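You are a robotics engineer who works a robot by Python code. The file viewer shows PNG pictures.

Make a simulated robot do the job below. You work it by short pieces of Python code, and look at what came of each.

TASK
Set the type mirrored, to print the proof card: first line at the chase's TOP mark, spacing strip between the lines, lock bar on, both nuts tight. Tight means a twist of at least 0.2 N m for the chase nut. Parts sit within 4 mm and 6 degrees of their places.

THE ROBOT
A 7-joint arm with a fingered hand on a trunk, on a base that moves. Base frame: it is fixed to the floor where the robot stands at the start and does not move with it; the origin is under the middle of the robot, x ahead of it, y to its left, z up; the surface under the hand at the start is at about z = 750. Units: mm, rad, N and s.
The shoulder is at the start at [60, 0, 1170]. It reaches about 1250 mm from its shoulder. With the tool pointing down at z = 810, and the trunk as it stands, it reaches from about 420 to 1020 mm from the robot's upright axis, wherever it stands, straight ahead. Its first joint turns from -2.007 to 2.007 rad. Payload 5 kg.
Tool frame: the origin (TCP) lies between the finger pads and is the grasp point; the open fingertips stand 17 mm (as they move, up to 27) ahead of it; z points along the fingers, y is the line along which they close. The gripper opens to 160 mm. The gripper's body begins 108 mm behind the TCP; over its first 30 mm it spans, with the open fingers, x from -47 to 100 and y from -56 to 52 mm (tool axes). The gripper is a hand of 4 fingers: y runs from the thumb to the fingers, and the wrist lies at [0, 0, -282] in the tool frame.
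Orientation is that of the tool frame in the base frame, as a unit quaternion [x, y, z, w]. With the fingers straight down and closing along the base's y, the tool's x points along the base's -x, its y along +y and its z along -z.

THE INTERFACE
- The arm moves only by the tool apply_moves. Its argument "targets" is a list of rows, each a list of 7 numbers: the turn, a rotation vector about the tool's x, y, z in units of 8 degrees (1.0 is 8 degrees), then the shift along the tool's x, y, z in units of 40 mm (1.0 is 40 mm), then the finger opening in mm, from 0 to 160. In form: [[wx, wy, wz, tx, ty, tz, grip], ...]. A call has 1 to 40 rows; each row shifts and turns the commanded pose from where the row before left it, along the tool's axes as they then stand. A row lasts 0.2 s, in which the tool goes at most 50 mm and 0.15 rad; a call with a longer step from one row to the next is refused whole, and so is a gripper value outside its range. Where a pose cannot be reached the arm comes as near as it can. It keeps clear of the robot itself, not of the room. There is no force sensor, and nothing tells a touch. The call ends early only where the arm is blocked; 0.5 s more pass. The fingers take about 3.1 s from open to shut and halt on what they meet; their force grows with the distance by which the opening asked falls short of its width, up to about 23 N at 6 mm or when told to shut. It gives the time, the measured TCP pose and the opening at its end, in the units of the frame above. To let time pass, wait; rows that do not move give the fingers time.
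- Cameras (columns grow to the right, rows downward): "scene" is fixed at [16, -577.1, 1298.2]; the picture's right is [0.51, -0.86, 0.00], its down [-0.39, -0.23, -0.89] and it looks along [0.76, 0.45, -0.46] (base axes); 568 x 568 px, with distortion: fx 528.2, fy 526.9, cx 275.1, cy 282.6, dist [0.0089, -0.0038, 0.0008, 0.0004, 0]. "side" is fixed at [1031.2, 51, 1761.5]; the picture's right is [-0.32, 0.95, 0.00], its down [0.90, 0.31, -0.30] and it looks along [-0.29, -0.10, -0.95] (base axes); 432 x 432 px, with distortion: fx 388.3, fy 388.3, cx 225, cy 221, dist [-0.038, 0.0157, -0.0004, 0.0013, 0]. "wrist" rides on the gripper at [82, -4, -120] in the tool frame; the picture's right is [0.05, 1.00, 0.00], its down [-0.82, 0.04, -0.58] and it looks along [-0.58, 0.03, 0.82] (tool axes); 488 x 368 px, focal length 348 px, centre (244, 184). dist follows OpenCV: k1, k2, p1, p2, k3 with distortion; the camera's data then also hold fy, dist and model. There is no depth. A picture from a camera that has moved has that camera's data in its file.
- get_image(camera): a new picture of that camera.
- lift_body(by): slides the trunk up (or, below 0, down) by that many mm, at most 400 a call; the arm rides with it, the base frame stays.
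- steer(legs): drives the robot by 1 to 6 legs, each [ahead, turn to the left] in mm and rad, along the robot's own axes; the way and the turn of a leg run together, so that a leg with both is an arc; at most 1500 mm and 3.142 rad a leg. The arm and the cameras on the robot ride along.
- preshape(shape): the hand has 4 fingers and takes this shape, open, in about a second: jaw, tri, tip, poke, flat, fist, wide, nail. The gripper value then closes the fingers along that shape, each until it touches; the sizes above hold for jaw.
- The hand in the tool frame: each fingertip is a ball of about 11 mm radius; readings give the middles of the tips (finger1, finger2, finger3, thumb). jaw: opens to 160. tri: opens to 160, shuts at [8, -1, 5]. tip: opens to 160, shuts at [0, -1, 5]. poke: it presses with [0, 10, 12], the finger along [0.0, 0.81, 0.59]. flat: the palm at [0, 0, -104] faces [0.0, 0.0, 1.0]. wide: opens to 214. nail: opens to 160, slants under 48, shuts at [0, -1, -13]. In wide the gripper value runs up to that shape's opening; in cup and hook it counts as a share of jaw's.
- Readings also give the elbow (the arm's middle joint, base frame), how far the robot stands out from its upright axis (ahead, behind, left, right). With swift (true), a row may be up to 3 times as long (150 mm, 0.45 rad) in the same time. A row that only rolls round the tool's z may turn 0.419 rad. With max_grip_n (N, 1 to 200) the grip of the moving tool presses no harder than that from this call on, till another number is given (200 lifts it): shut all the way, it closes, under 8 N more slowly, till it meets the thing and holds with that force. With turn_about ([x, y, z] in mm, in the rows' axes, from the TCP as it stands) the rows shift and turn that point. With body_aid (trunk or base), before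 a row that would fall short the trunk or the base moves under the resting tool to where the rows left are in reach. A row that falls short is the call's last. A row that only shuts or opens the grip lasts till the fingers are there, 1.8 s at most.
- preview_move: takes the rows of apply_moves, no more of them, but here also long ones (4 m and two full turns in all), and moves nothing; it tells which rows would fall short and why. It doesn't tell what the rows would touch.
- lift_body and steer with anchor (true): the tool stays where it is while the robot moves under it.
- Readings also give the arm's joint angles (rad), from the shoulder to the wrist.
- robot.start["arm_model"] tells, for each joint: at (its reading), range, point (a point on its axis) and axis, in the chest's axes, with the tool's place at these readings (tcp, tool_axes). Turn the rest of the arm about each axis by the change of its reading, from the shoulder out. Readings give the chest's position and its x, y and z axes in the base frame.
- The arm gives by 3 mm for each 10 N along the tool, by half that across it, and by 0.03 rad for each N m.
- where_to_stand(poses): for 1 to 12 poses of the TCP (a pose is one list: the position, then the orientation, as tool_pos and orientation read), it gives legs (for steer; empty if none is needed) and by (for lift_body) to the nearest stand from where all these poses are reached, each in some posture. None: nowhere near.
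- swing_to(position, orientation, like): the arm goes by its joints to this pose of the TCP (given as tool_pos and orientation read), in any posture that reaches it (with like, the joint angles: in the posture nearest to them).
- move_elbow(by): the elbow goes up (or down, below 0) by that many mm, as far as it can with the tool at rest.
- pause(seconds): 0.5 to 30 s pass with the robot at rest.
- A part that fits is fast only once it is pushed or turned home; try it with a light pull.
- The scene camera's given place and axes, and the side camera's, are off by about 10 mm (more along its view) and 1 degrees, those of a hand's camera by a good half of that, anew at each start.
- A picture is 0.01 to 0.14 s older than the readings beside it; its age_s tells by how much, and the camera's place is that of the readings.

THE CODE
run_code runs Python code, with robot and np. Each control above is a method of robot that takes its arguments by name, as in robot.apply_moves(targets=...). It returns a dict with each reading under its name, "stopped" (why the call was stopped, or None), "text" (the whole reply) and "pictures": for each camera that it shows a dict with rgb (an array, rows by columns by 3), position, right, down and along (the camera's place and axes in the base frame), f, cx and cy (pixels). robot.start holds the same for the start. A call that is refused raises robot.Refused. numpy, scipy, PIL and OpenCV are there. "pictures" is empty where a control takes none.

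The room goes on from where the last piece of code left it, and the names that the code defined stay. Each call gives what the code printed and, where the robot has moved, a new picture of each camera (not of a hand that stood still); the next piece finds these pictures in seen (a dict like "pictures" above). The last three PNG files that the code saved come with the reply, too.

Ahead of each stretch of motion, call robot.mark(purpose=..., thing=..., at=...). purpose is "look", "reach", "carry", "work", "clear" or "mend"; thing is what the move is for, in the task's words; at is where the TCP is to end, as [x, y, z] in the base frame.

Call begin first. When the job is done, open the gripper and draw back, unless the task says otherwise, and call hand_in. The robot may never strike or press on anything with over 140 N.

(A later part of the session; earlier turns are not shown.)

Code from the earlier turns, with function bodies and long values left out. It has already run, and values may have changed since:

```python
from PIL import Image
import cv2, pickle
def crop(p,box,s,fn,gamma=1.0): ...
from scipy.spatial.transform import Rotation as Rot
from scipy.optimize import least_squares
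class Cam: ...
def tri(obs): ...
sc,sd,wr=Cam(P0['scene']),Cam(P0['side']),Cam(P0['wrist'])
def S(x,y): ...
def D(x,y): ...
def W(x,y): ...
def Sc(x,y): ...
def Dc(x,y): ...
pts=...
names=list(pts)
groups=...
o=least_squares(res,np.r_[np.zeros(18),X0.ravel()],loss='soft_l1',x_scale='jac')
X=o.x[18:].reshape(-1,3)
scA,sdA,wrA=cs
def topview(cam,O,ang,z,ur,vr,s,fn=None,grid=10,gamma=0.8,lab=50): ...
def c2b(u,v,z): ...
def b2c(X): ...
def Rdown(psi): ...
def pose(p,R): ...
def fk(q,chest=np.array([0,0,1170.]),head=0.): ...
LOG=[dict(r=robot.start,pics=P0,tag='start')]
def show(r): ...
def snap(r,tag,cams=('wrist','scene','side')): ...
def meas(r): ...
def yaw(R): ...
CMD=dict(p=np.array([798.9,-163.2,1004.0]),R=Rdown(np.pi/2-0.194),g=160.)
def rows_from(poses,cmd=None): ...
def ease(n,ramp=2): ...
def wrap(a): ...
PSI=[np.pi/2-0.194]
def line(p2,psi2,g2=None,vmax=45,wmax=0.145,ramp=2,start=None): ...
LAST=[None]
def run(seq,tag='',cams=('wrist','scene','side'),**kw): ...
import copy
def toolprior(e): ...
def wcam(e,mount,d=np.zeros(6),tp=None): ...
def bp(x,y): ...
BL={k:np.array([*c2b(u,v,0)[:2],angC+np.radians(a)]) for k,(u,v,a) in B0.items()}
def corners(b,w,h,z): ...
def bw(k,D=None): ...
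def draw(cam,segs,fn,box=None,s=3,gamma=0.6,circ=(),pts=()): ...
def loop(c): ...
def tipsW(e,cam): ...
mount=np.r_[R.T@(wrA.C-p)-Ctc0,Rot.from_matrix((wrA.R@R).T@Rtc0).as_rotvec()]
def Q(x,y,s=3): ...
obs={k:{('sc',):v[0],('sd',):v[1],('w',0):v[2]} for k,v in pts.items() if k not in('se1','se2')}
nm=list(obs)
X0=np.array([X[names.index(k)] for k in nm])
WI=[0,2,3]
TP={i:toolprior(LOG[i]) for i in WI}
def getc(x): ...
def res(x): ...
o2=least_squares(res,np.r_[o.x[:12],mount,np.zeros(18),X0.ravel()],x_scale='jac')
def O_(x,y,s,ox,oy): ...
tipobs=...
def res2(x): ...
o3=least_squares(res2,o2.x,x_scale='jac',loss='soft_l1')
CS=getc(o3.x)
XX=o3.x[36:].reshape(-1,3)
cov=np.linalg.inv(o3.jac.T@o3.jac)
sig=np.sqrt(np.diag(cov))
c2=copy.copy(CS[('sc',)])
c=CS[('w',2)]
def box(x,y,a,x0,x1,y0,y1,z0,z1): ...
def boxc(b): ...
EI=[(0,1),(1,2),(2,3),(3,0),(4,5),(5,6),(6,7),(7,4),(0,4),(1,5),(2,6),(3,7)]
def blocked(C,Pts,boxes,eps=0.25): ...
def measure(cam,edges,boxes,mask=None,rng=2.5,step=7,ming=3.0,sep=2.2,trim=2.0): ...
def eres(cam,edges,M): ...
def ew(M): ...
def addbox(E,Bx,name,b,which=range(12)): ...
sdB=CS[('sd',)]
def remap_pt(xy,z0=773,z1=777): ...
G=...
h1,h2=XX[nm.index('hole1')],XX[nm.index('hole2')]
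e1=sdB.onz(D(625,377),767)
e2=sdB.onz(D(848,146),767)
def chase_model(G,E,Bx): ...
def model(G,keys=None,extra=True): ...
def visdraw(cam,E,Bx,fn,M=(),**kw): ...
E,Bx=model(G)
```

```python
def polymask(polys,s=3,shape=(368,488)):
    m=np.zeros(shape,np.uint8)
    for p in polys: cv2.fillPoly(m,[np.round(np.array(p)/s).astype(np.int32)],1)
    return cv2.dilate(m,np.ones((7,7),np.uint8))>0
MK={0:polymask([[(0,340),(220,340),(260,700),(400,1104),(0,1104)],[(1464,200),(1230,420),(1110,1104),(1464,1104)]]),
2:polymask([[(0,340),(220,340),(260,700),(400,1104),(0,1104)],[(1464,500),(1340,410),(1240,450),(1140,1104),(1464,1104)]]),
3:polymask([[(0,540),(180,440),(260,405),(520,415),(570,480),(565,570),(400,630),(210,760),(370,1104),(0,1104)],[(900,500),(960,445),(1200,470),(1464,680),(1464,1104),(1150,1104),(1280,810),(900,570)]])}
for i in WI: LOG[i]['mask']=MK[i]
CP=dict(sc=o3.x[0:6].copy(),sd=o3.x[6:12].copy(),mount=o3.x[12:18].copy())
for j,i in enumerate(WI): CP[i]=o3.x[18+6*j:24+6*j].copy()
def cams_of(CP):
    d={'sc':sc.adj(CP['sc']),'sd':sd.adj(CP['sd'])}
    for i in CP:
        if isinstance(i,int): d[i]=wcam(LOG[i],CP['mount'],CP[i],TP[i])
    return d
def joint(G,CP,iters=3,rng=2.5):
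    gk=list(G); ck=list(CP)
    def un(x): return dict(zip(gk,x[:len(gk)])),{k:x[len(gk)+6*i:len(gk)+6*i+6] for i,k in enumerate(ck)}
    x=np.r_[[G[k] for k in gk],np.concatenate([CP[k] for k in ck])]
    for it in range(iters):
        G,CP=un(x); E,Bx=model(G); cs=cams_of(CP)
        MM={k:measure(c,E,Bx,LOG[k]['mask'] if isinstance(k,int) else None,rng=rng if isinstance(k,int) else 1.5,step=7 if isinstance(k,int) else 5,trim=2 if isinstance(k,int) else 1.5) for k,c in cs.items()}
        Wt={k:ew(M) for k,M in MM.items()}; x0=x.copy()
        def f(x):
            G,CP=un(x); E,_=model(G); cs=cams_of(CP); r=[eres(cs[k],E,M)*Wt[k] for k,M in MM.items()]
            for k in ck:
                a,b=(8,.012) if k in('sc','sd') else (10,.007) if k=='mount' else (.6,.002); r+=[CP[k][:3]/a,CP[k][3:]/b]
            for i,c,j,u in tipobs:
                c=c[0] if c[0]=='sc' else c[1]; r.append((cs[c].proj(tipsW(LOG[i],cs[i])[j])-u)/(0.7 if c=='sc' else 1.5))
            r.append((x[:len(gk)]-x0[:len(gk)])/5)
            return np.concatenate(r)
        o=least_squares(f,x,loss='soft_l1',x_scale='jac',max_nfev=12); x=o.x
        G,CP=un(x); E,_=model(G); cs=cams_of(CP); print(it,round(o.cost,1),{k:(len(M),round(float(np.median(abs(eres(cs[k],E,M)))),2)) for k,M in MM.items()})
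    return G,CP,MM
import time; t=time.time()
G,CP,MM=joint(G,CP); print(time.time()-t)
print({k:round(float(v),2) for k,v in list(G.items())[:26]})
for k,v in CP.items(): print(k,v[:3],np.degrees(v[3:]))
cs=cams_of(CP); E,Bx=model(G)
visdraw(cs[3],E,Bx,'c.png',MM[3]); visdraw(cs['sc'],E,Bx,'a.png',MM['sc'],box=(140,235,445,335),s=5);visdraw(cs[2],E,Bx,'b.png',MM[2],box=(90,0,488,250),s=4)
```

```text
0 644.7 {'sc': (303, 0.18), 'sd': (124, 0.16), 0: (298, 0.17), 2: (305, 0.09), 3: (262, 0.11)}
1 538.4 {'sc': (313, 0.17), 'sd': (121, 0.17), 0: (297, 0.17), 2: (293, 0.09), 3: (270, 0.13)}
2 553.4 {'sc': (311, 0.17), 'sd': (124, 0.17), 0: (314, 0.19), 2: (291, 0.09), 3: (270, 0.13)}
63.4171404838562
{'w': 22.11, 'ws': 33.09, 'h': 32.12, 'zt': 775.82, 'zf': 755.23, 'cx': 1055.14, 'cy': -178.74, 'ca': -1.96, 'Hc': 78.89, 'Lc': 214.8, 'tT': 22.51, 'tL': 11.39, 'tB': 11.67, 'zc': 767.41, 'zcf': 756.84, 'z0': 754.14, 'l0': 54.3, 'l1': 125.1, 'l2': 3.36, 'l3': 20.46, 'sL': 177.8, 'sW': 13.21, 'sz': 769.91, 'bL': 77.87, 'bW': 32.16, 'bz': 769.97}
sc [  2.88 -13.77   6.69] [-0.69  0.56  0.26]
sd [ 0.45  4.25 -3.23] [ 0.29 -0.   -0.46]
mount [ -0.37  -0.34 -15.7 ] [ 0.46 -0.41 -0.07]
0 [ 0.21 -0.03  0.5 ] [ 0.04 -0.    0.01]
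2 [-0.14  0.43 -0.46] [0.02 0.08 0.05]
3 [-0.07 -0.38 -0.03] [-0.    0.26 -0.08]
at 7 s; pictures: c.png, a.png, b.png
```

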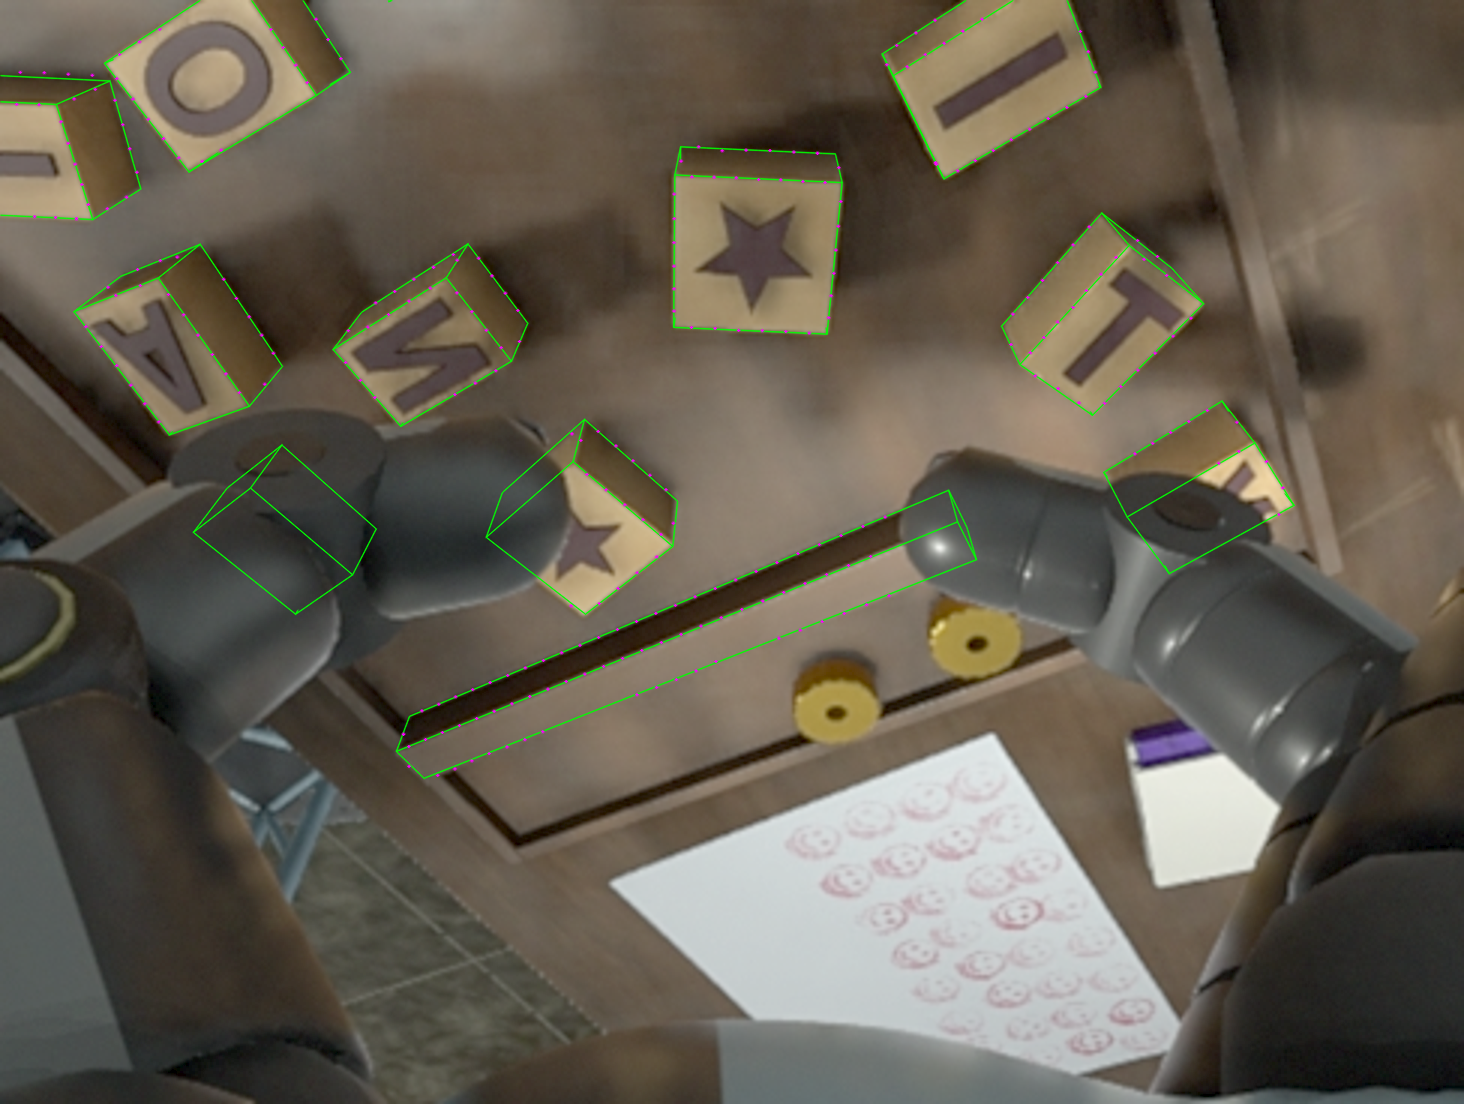

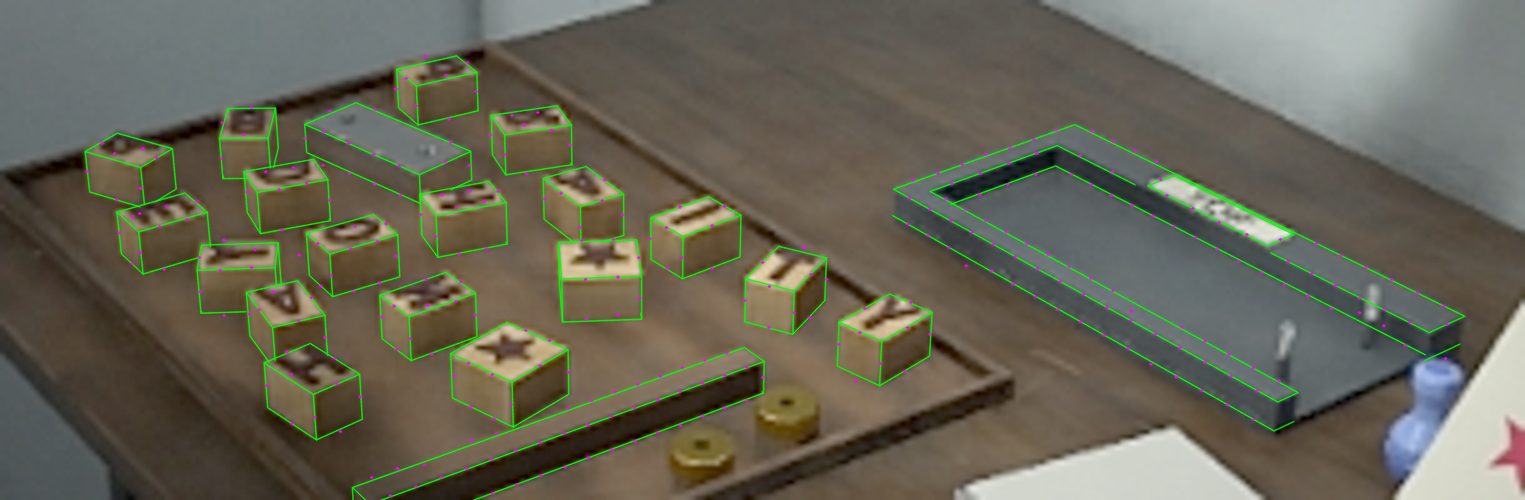

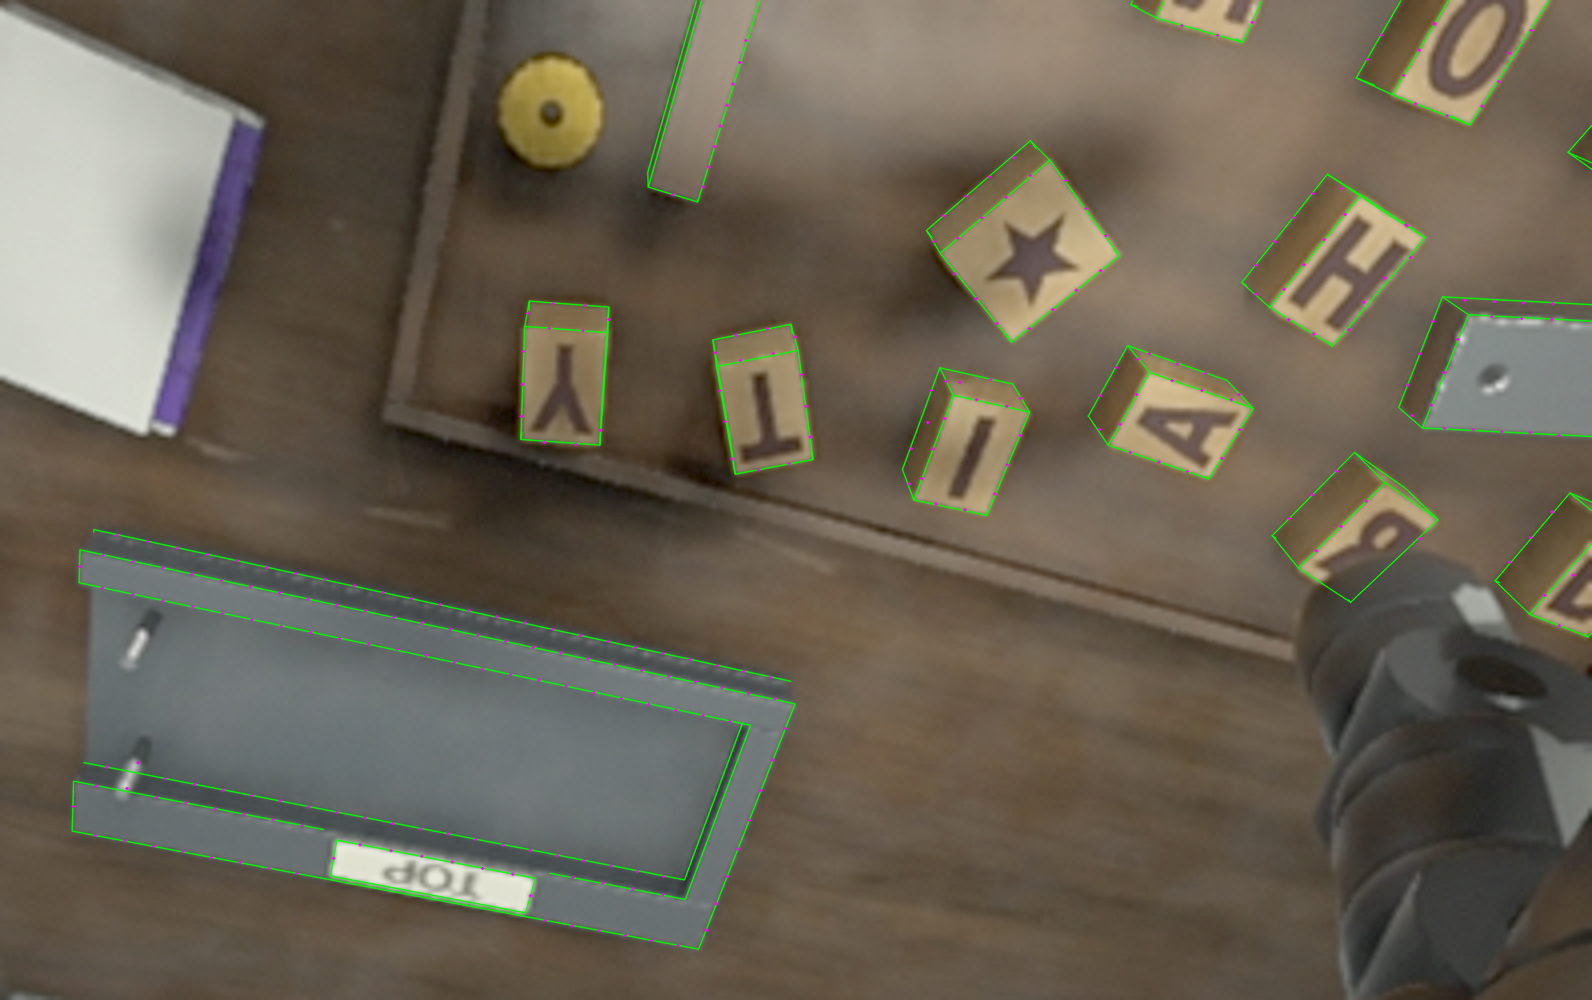

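```python
def face(cam,k,G,s=4,z=None):
    return topview(cam,[G[k+'x'],G[k+'y']],G[k+'a']-np.pi/2,z or G['zt']+1,(-19,19),(-19,19),s,grid=0)
rows=[]
for ks in (list(BL)[:9],list(BL)[9:]):
    for c in (0,3,'sd'):
        ims=[face(cs[c],k,G).copy() for k in ks]
        for im,k in zip(ims,ks): cv2.putText(im,k,(2,14),0,0.5,(0,255,0),1)
        rows.append(np.hstack(ims))
Image.fromarray(np.vstack(rows)).save('a.png')
for k in BL: print(k,round(G[k+'x'],1),round(G[k+'y'],1),round(np.degrees(G[k+'a']),1))
print(np.degrees(G['ca']))
```

```text
P1 958.1 103.9 -28.8
R 935.9 34.3 140.6
A1 891.4 -23.0 -116.3
I 892.5 -80.2 -20.5
T 872.0 -136.1 3.7
Y1 856.7 -190.1 -12.2
H1 854.1 15.6 -36.0
S2 838.1 -65.4 -144.6
B 864.7 144.2 32.6
D 831.1 95.4 144.1
O 802.0 36.7 -25.8
N 776.0 -21.6 -21.4
S1 755.1 -76.1 -9.3
P2 814.4 172.0 91.3
E 775.4 118.9 -24.1
Y2 761.0 65.3 125.3
A2 739.4 23.1 -122.1
H2 704.3 -17.8 -105.9
-112.11439353473905
at 7 s; pictures: a.png
```

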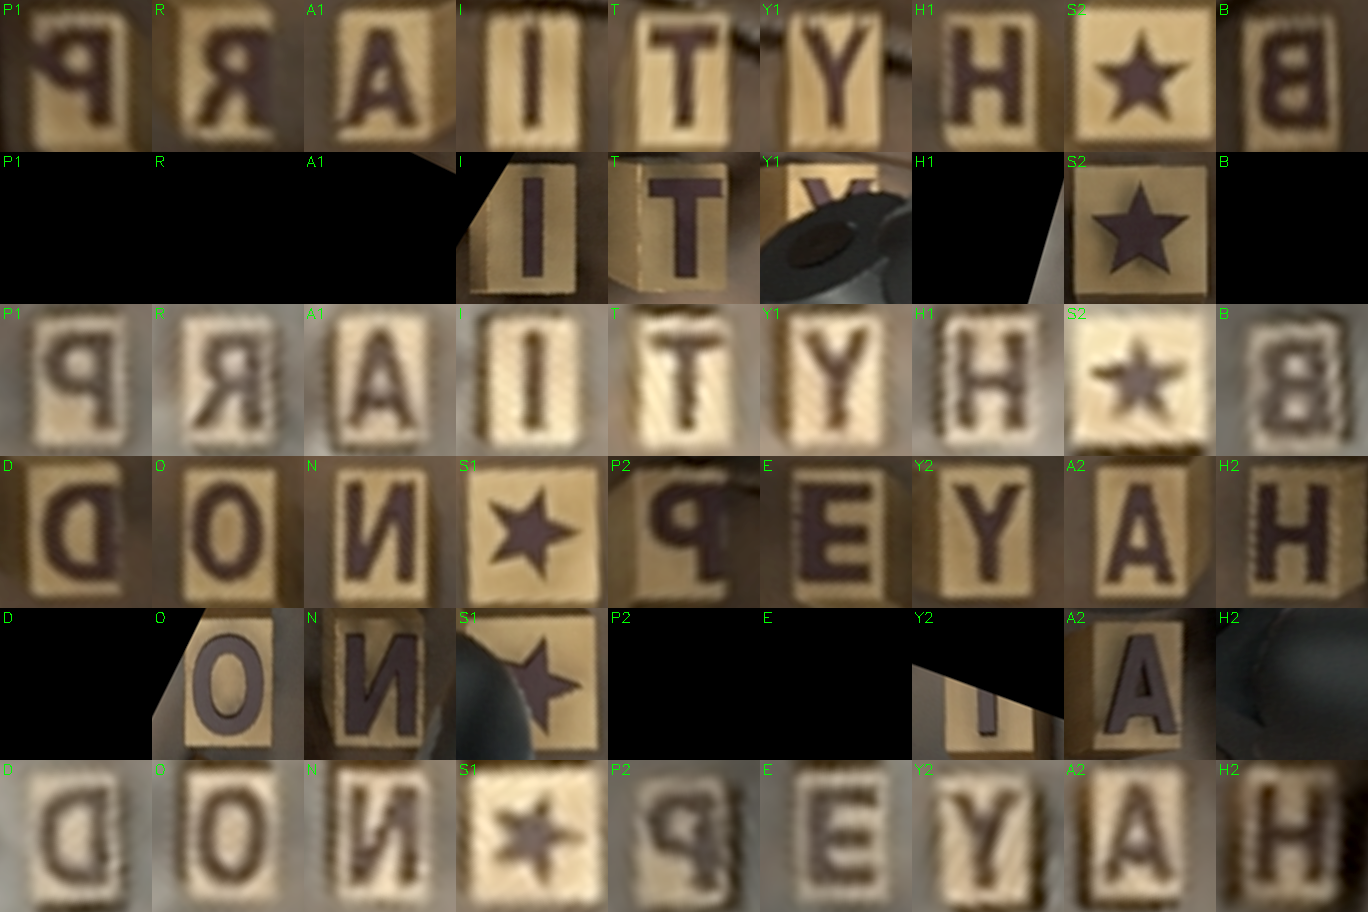

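```python
G['S1a']-=np.pi/2
TAU=[np.radians(-2.0)]
def Rt(psi,tau=None): return Rdown(psi)@Rot.from_rotvec([TAU[0] if tau is None else tau,0,0]).as_matrix()
PZ=np.array([0,0,5.])
ST=dict(P=CMD['p']+CMD['R']@PZ,psi=PSI[0],g=44.)
def line(p2,psi2=None,g2=None,vmax=45,wmax=0.14,ramp=2,start=None):
    p1,psi1,g1=start or (ST['P'],ST['psi'],ST['g']); p2=np.array(p2,float); g2=g1 if g2 is None else g2; psi2=psi1 if psi2 is None else psi2
    n=1
    while True:
        s=ease(n,ramp); m=np.diff(np.r_[0,s]).max()
        if m*np.linalg.norm(p2-p1)<=vmax and m*abs(psi2-psi1)<=wmax: break
        n+=1
    return [(p1+(p2-p1)*a,psi1+(psi2-psi1)*a,g1+(g2-g1)*a) for a in s]
def toposes(seq): return [(P-Rt(a)@PZ,Rt(a),g) for P,a,g in seq]
def run(seq,tag='',cams=('wrist',),**kw):
    r=None
    for i in range(0,len(seq),40):
        part=seq[i:i+40]; ps=toposes(part)
        r=robot.apply_moves(targets=rows_from(ps),**kw)
        CMD.update(p=ps[-1][0].copy(),R=ps[-1][1],g=ps[-1][2]); ST.update(P=np.array(part[-1][0],float),psi=part[-1][1],g=part[-1][2])
        if r['stopped']: print('STOPPED',r['text']); break
    p,R=meas(r); LAST[0]=r
    print(tag,'t',r['time_s'],'pos',p,'err',p-CMD['p'],'rot',np.degrees(Rot.from_matrix(R@CMD['R'].T).as_rotvec()),'g',r['grip_width'],'tips',r['fingertips'][1],r['fingertips'][3],'q',r['joint angles'])
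    if cams: snap(r,tag,cams); LOG[-1]['cmd']=(CMD['p'].copy(),CMD['R'].copy(),CMD['g'])
    return r
def preview(seq): return robot.preview_move(targets=rows_from(toposes(seq)))['text']
r=robot.preshape(shape='tip'); print(r['fingertips'],r['grip_width']); ST['g']=160.
seq=line([G['S2x'],G['S2y'],797],G['S2a'],42)
seq=[(P,a,max(42,160-30*(i+1))) for i,(P,a,g) in enumerate(seq)]
print(preview(seq))
r=run(seq,'pre S2',cams=('wrist','scene','side'))
```

```text
[[30.2, 124.2, -13.7], [0.1, 90.1, 5.5], [-30.0, 124.0, -14.2], [0.6, -88.8, 5.5]] 158.5
every row is in reach
fingertips at the last pose, as now bent (base frame): [[754.0, -160.0, 820.0], [764.0, -117.0, 799.0], [720.0, -111.0, 820.0], [910.0, -13.0, 794.0]]
pre S2 t 10.7 pos [837.9 -64.9 803.2] err [-0.34  0.41  1.2 ] rot [0.36 0.07 0.06] g 42.5 tips [0.4, 31.1, 6.3] [-0.9, -33.8, 3.9] q [-0.557, 0.88, -0.527, 1.934, 0.764, 0.569, 1.84]
at 11 s; pictures: scene, wrist, side
```

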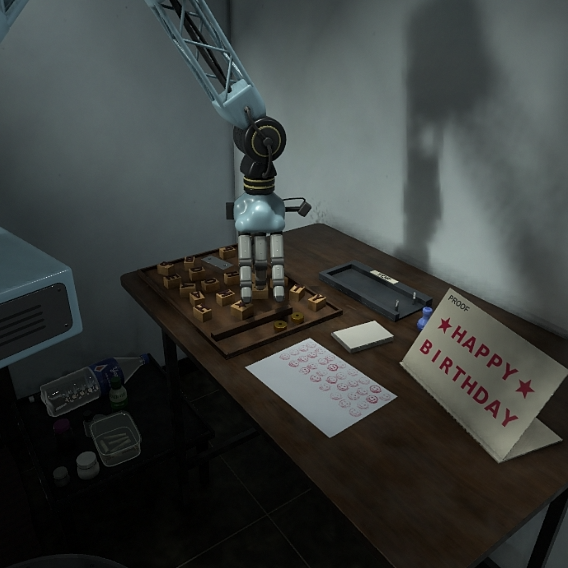

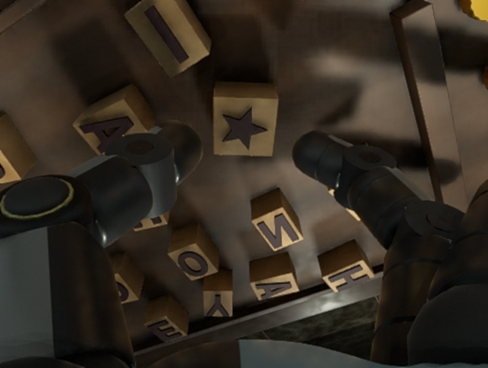

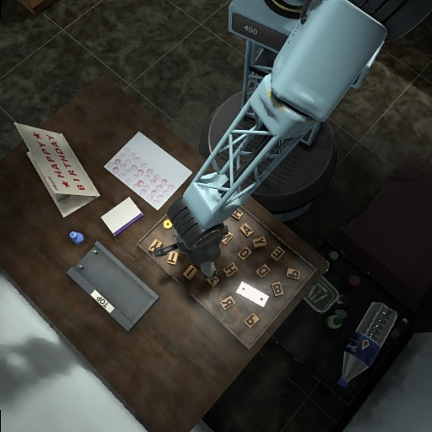

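```python
i=len(LOG)-1; TP[i]=toolprior(LOG[i]); CP[i]=np.zeros(6)
c=wcam(LOG[i],CP['mount'],CP[i],TP[i]); E,Bx=model(G)
im=visdraw(c,E,Bx,'a.png',circ=list(zip(tipsW(LOG[i],c)[1::2],(10,12))),gamma=0.5)
print(i,TP[i][0],LOG[i]['cmd'][0])
```

```text
4 [837.5  -65.27 802.69] [838.24 -65.31 802.  ]
at 11 s; pictures: a.png
```

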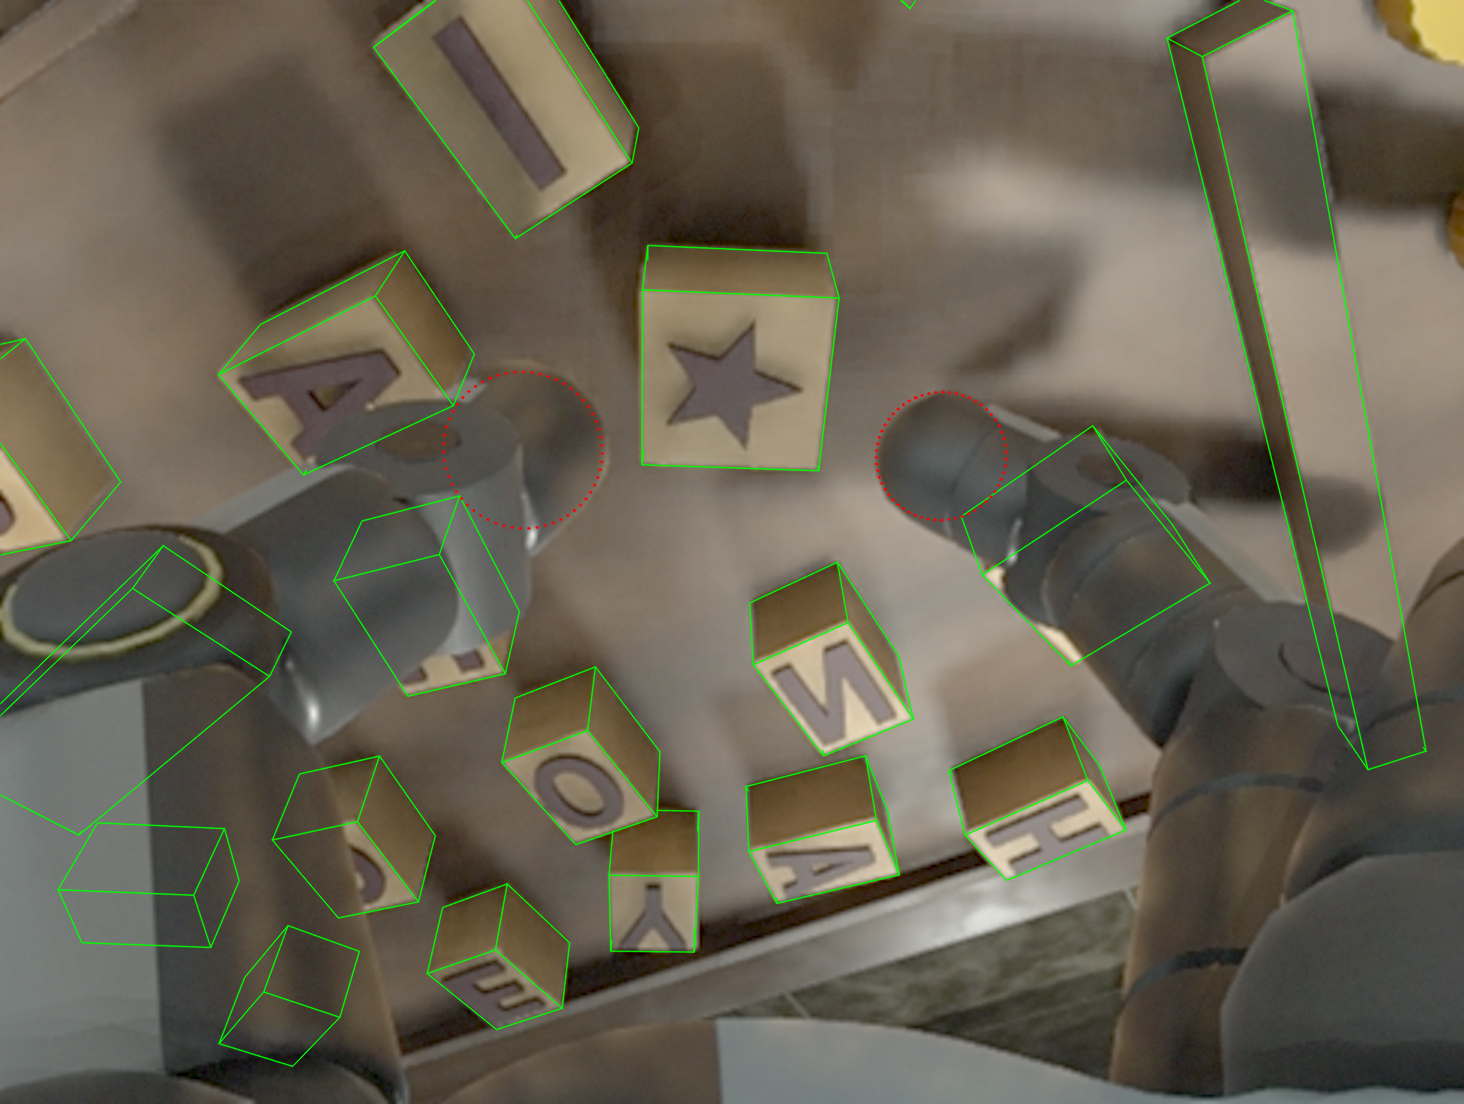

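```python
MTIP=polymask([[(0,540),(200,520),(320,430),(400,395),(470,375),(530,355),(600,390),(640,470),(600,560),(570,640),(330,745),(410,1104),(0,1104)],
 [(840,460),(880,400),(940,385),(1170,450),(1290,590),(1400,610),(1464,520),(1464,1104),(1100,1104),(1140,750),(960,590),(850,520)],[(400,1104),(500,1050),(700,1010),(1000,1040),(1150,1104)]])
LOG[4]['mask']=MTIP
G,CP,MM=joint(G,CP,iters=2,rng=2.0)
print({k:round(float(v),2) for k,v in list(G.items())[:26]})
for k,v in CP.items(): print(k,v[:3],np.degrees(v[3:]))
def ballfit(c,t0,rad,a0,a1,rng=4):
    p,R=c.tool; im=c.rgb.astype(np.float32); t=np.array(t0,float); t[0]=0
    def sil(t,ang):
        cc=p+R@t; d=cc-c.C; L=np.linalg.norm(d); d/=L; e1=c.R[0]-d*(d@c.R[0]); e1/=np.linalg.norm(e1); e2=np.cross(d,e1)
        return c.proj(cc-d*rad*rad/L+rad*np.sqrt(1-(rad/L)**2)*(np.cos(ang)[:,None]*e1-np.sin(ang)[:,None]*e2)),c.proj(cc)
    ang=np.radians(np.linspace(a0,a1,30))
    for it in range(3):
        q,cen=sil(t,ang); n=q-cen; n/=np.linalg.norm(n,axis=1,keepdims=True); ss=np.arange(-rng,rng+.01,.25); pts=[];ok=[];wt=[]
        for qq,nn in zip(q,n):
            Gd=qq+ss[:,None,None]*nn+np.array([-1,0,1])[None,:,None]*np.array([-nn[1],nn[0]])
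            pr=cv2.remap(im,Gd[...,0].astype(np.float32),Gd[...,1].astype(np.float32),cv2.INTER_CUBIC).mean(1); g=np.linalg.norm(pr[4:]-pr[:-4],axis=1); j=g.argmax(); pts.append(qq+ss[2+j]*nn); wt.append(min(g[j],15)/15)
        pts=np.array(pts); wt=np.array(wt)
        o=least_squares(lambda x:((sil(np.r_[0,x],ang)[0]-pts)*n).sum(1)*wt,t[1:],loss='soft_l1',f_scale=.3); t=np.r_[0,o.x]; rng=2.5
    return t,np.median(abs(o.fun))
c=wcam(LOG[4],CP['mount'],CP[4],TP[4])
print(ballfit(c,[0,31,6],10,70,250),ballfit(c,[0,-33,4],12,-40,110))
print('tool',c.tool[0],np.degrees(Rot.from_matrix(c.tool[1]@LOG[4]['cmd'][1].T).as_rotvec()))
print('star in tool',c.tool[1].T@(np.array([G['S2x'],G['S2y'],G['zt']])-c.tool[0]), np.degrees(G['S2a']-yaw(c.tool[1])))
```

```text
0 607.2 {'sc': (315, 0.15), 'sd': (124, 0.17), 0: (304, 0.17), 2: (289, 0.09), 3: (276, 0.13), 4: (325, 0.16)}
1 626.3 {'sc': (314, 0.15), 'sd': (123, 0.18), 0: (325, 0.18), 2: (290, 0.09), 3: (270, 0.12), 4: (320, 0.16)}
{'w': 22.03, 'ws': 33.08, 'h': 31.99, 'zt': 775.99, 'zf': 755.35, 'cx': 1055.81, 'cy': -178.74, 'ca': -1.96, 'Hc': 79.05, 'Lc': 214.81, 'tT': 22.52, 'tL': 11.44, 'tB': 11.68, 'zc': 767.64, 'zcf': 757.12, 'z0': 754.38, 'l0': 54.23, 'l1': 125.08, 'l2': 3.37, 'l3': 20.45, 'sL': 177.26, 'sW': 13.33, 'sz': 770.16, 'bL': 78.19, 'bW': 32.17, 'bz': 770.14}
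sc [  2.02 -12.79   5.63] [-0.69  0.47  0.2 ]
sd [ 3.68  4.67 -2.73] [ 0.27  0.14 -0.49]
mount [  0.08  -0.4  -15.28] [ 0.44 -0.57 -0.06]
0 [ 0.15 -0.16  0.25] [0.08 0.02 0.02]
2 [-0.29  0.42 -0.39] [0.08 0.09 0.06]
3 [ 0.23 -0.35  0.14] [ 0.07  0.15 -0.04]
4 [-0.16  0.15 -0.05] [ 0.1   0.03 -0.05]
(array([ 0.  , 31.08,  5.83]), np.float64(0.2525209796208667)) (array([  0.  , -32.83,   3.22]), np.float64(0.3563302214159205))
tool [837.34 -65.12 802.64] [ 0.48  0.13 -0.03]
star in tool [ 0.99 -1.68 26.61] 0.1381340936337407
at 11 s; pictures: none, as the robot has not moved
```

```python
def realP(c): return c.tool[0]+c.tool[1]@PZ
off=realP(c)-ST['P']; print(off)
tgt=np.array([G['S2x'],G['S2y'],G['zt']-3.0])-off
seq=line(tgt,vmax=12); seq.append((tgt,ST['psi'],42)); seq.append((tgt,ST['psi'],24))
r=run(seq,'grip S2',cams=('wrist',),max_grip_n=10)
def locate(i,keys,free=(),extra=True,rng=3,iters=3,sp=(0.8,0.003),mask=None,Gs=None,verbose=True,held=None):
    """fit tool pose of log entry i (and the free parameters) to the edges"""
    e=LOG[i]; TP.setdefault(i,toolprior(e)); Gs=dict(Gs or G); free=list(free); x=np.r_[e.get('d',np.zeros(6)),[Gs[k] for k in free]]; x0=x.copy(); mask=MTIP if mask is None else mask
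    def un(x): g=dict(Gs); g.update(zip(free,x[6:])); return g,wcam(e,CP['mount'],x[:6],TP[i])
    for it in range(iters):
        g,c=un(x); E,Bx=model(g,keys,extra); M=measure(c,E,Bx+(held(c) if held else []),mask,rng=rng if it==0 else 2); Wt=ew(M)
        def f(x):
            g,c=un(x); return np.r_[eres(c,model(g,keys,extra)[0],M)*Wt,x[:3]/sp[0],x[3:6]/sp[1],(x[6:]-x0[6:])/np.array([0.2 if k[-1]=='a' else 5 for k in free])]
        o=least_squares(f,x,loss='soft_l1',x_scale='jac',max_nfev=15); x=o.x
    g,c=un(x); e['d']=x[:6]; e['cam']=c; e['M']=M; e['G']=g
    if verbose: print('loc',i,'n',len(M),'med',round(float(np.median(abs(o.fun[:len(M)]/Wt))),2),'d',x[:3],np.degrees(x[3:6]),'| P-cmd',realP(c)-(e['cmd'][0]+e['cmd'][1]@PZ),'rot',np.degrees(Rot.from_matrix(c.tool[1]@e['cmd'][1].T).as_rotvec()))
    return c,g
i=len(LOG)-1
MG=polymask([[(0,540),(200,520),(320,430),(440,380),(530,355),(600,370),(650,440),(640,520),(600,640),(330,760),(410,1104),(0,1104)],
 [(825,460),(850,400),(920,385),(1170,450),(1290,590),(1400,610),(1464,520),(1464,1104),(1100,1104),(1100,760),(920,590),(835,520)],[(400,1104),(500,1050),(700,1010),(1000,1040),(1150,1104)]])
c,g=locate(i,list(BL),['S2x','S2y','S2a'],mask=MG)
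print([round(g[k]-G[k],3) for k in ('S2x','S2y','S2a')])
E,Bx=model(g); visdraw(c,E,Bx,'a.png',LOG[i]['M'],circ=list(zip(tipsW(LOG[i],c)[1::2],(10,12))),gamma=0.5)
```

```text
[-0.91  0.23  0.65]
grip S2 t 13.3 pos [838.7 -64.8 777.2] err [-0.81  0.6  -0.14] rot [0.36 0.07 0.06] g 28.2 tips [0.3, 24.4, 6.2] [0.0, -26.1, 4.1] q [-0.534, 0.918, -0.494, 1.92, 0.789, 0.536, 1.82]
loc 5 n 295 med 0.19 d [ 0.    0.53 -0.13] [0.09 0.05 0.04] | P-cmd [-1.27  1.04 -0.43] rot [0.48 0.11 0.11]
[np.float64(-0.297), np.float64(-0.034), np.float64(0.003)]
at 13 s; pictures: scene, wrist, side, a.png
```

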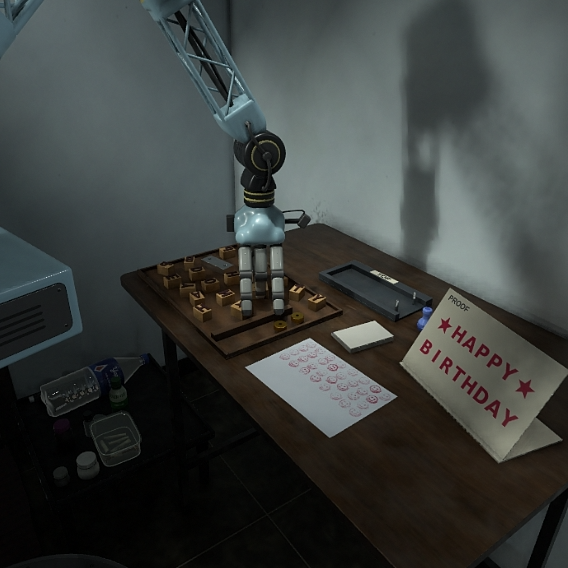

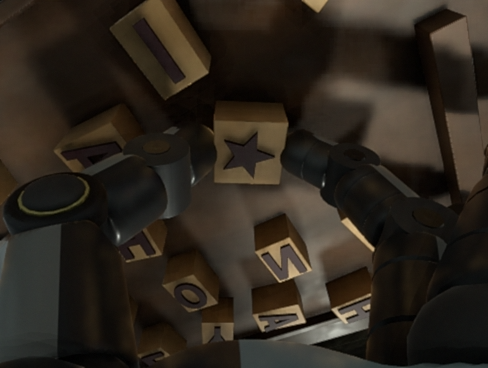

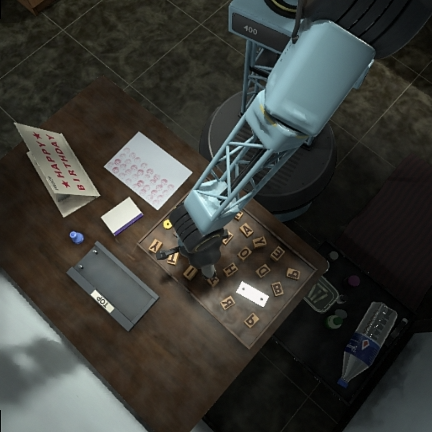

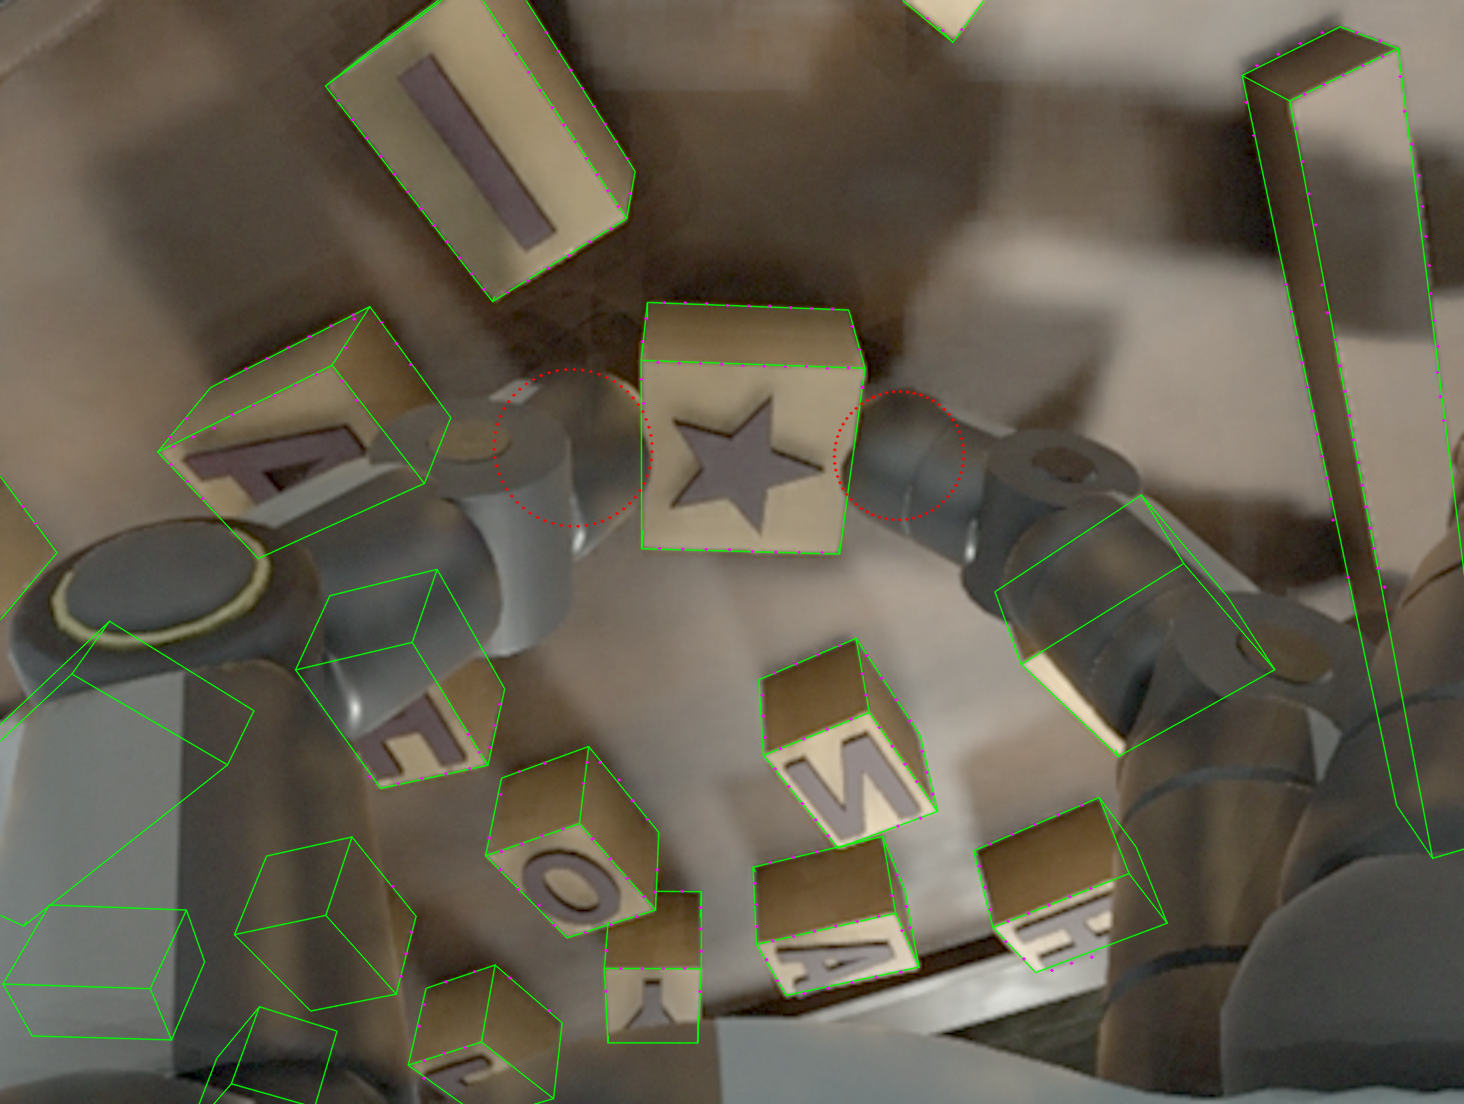

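```python
def cframe(g=None):
    g=g or G; a=g['ca']; return np.array([g['cx'],g['cy'],0]),np.array([np.cos(a),np.sin(a),0]),np.array([-np.sin(a),np.cos(a),0])
def c2b(u,v,z,g=None): O,U,V=cframe(g); return O+u*U+v*V+np.array([0,0,z])
def b2c(X,g=None): O,U,V=cframe(g); d=np.asarray(X)-O; return np.stack([d@U,d@V,d[...,2]],-1)
HELD={}
def sethold(k,c,g):
    p,R=c.tool; a=g[k+'a']-np.pi/2; Rb=Rot.from_euler('z',a).as_matrix()
    HELD.clear(); HELD.update(k=k,t=R.T@(np.array([g[k+'x'],g[k+'y'],g['zt']])-p),R=R.T@Rb,w=g['ws'] if k[0]=='S' else g['w'],h=g['h'],H=g['zt']-g['zf'])
    print('in hand: top centre',HELD['t'])
def transfer(p2,psi2,g2=None,zc=825.,pre=(7,24),post=(),gdelay=0,start=None,vmax=44,wmax=0.14):
    p1,psi1,g1=start or (ST['P'],ST['psi'],ST['g']); p2=np.array(p2,float); g2=g1 if g2 is None else g2; Z=np.array([0,0,1.])
    seq=[(p1+Z*d,psi1,g1) for d in pre]; pa=seq[-1][0] if seq else p1; pb=p2+Z*(post[0] if post else 0)
    main=line(pb,psi2,g2,vmax=vmax,wmax=wmax,ramp=2.5,start=(pa,psi1,g1)); n=len(main)
    for j,(P,a,g) in enumerate(main):
        up=min(1,(j+1)/2.5); dn=min(1,(n-1-j)/3.0); up=up*(2-up); dn=dn*dn*(3-2*dn)
        z=min(pa[2]+(max(zc,pa[2])-pa[2])*up,pb[2]+(max(zc,pb[2])-pb[2])*dn) if n>=5 else P[2]
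        seq.append((np.array([P[0],P[1],z]),a,g))
    for d in list(post[1:])+([0] if post else []): seq.append((p2+Z*d,psi2,g2))
    return seq
sethold('S2',c,g)
PSIC=G['ca']+np.pi/2
tgt=c2b(17.3,-16.6,792)
robot.mark(purpose='carry',thing='type (first star)',at=[float(a) for a in c2b(17,-16.5,780)])
seq=transfer(tgt,PSIC); print(len(seq),preview(seq))
r=run(seq,'hover place S2')
```

```text
in hand: top centre [0.69 0.56 0.94]
20 every row is in reach
fingertips at the last pose, as now bent (base frame): [[1146.0, -201.0, 804.0], [1056.0, -197.0, 792.0], [1123.0, -257.0, 803.0], [1009.0, -178.0, 792.0]]
hover place S2 t 17.9 pos [1032.3 -187.1  795.7] err [-1.45  1.33 -1.3 ] rot [ 0.29 -0.12 -0.25] g 28.2 tips [0.3, 24.4, 6.2] [0.0, -26.1, 4.1] q [-0.04, 1.047, -0.07, 1.337, 0.089, 0.726, 0.14]
at 18 s; pictures: scene, wrist, side
```

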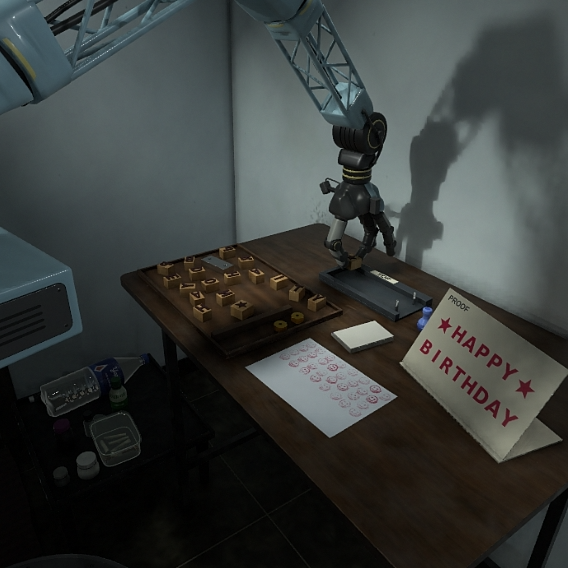

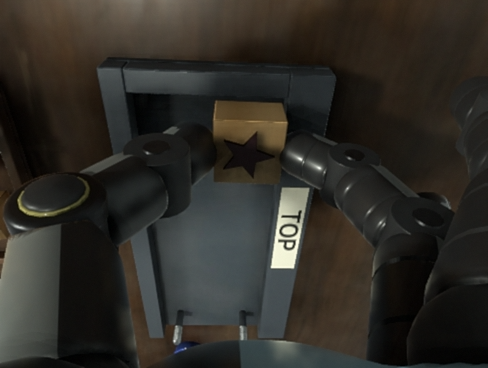

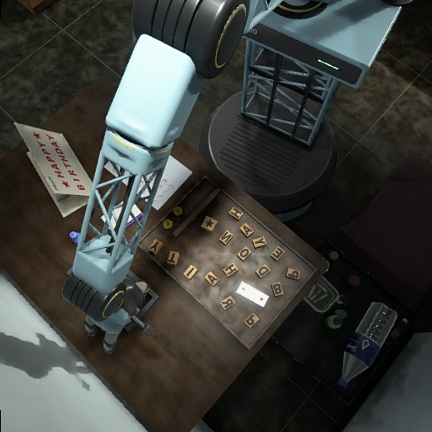

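```python
def heldcorners(c,Hd,x=np.zeros(6)):
    p,R=c.tool; w,h,H=Hd['w'],Hd['h'],Hd['H']; L=boxc(box(0,0,0,-w/2,w/2,-h/2,h/2,-H,0))
    Rb=Rot.from_rotvec(x[3:6]).as_matrix()@Hd['R']; return p+(Hd['t']+x[:3]+L@Rb.T)@R.T
def heldbox(c,Hd=None,pad=1.0):
    Hd=Hd or HELD; C=heldcorners(c,Hd); m=C.mean(0); d=C[1]-C[0]
    return [box(m[0],m[1],np.arctan2(d[1],d[0]),-Hd['w']/2-pad,Hd['w']/2+pad,-Hd['h']/2-pad,Hd['h']/2+pad,C[:,2].min()-pad,C[:,2].max()+pad)]
def fithold(c,mask=None,sp=(1,1,0.7),sr=(.02,.05,.03),rng=2.5,update=True):
    Hd=dict(HELD); x=np.zeros(6); mask=MG if mask is None else mask
    def ed(x): C=heldcorners(c,Hd,x); return {('h',i):(C[a],C[b]) for i,(a,b) in enumerate(EI)}
    for it in range(3):
        C=heldcorners(c,Hd,x); m=C.mean(0); d=C[1]-C[0]; E=ed(x)
        # keep edges with a face toward the camera
        F=[(0,1,2,3),(4,5,6,7),(0,1,5,4),(1,2,6,5),(2,3,7,6),(3,0,4,7)]; vis=[f for f in F if (C[list(f)].mean(0)-m)@(c.C-C[list(f)].mean(0))>0]
        E={k:v for k,v in E.items() if any(set(EI[k[1]])<=set(f) for f in vis)}
        M=measure(c,E,[],mask,rng=rng if it==0 else 1.5,step=5); Wt=ew(M)
        o=least_squares(lambda x:np.r_[eres(c,ed(x),M)*Wt,x[:3]/sp,x[3:]/sr],x,loss='soft_l1',x_scale='jac'); x=o.x
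    print('hold n',len(M),'med',round(float(np.median(abs(o.fun[:len(M)]/Wt))),2),'shift',x[:3],'rot',np.degrees(x[3:]))
    if update: HELD['t']=Hd['t']+x[:3]; HELD['R']=Rot.from_rotvec(x[3:]).as_matrix()@Hd['R']
    return E,M
i=len(LOG)-1
c,g=locate(i,[],extra=False,mask=MG,held=heldbox,rng=4)
Eh,Mh=fithold(c)
E,Bx=model(g,[],False); E.update(Eh); visdraw(c,E,Bx,'a.png',LOG[i]['M']+Mh,gamma=0.5)
print(b2c(heldcorners(c,HELD)))
draw(c,[],'b.png',box=(80,40,350,368),s=4,gamma=.5)
```

```text
loc 6 n 217 med 0.24 d [-1.74  0.81  0.25] [-0.34 -0.21  0.05] | P-cmd [-2.94  1.24 -0.53] rot [-0.05 -0.31 -0.24]
hold n 47 med 0.13 shift [ 0.02 -0.29  0.65] rot [ 0.08 -0.6   0.22]
[[ -0.06 -35.57 794.74]
 [ 33.01 -35.74 794.78]
 [ 33.18  -3.75 795.02]
 [  0.1   -3.58 794.98]
 [ -0.04 -35.42 774.1 ]
 [ 33.04 -35.59 774.14]
 [ 33.2   -3.6  774.38]
 [  0.13  -3.43 774.34]]
at 18 s; pictures: a.png, b.png
```

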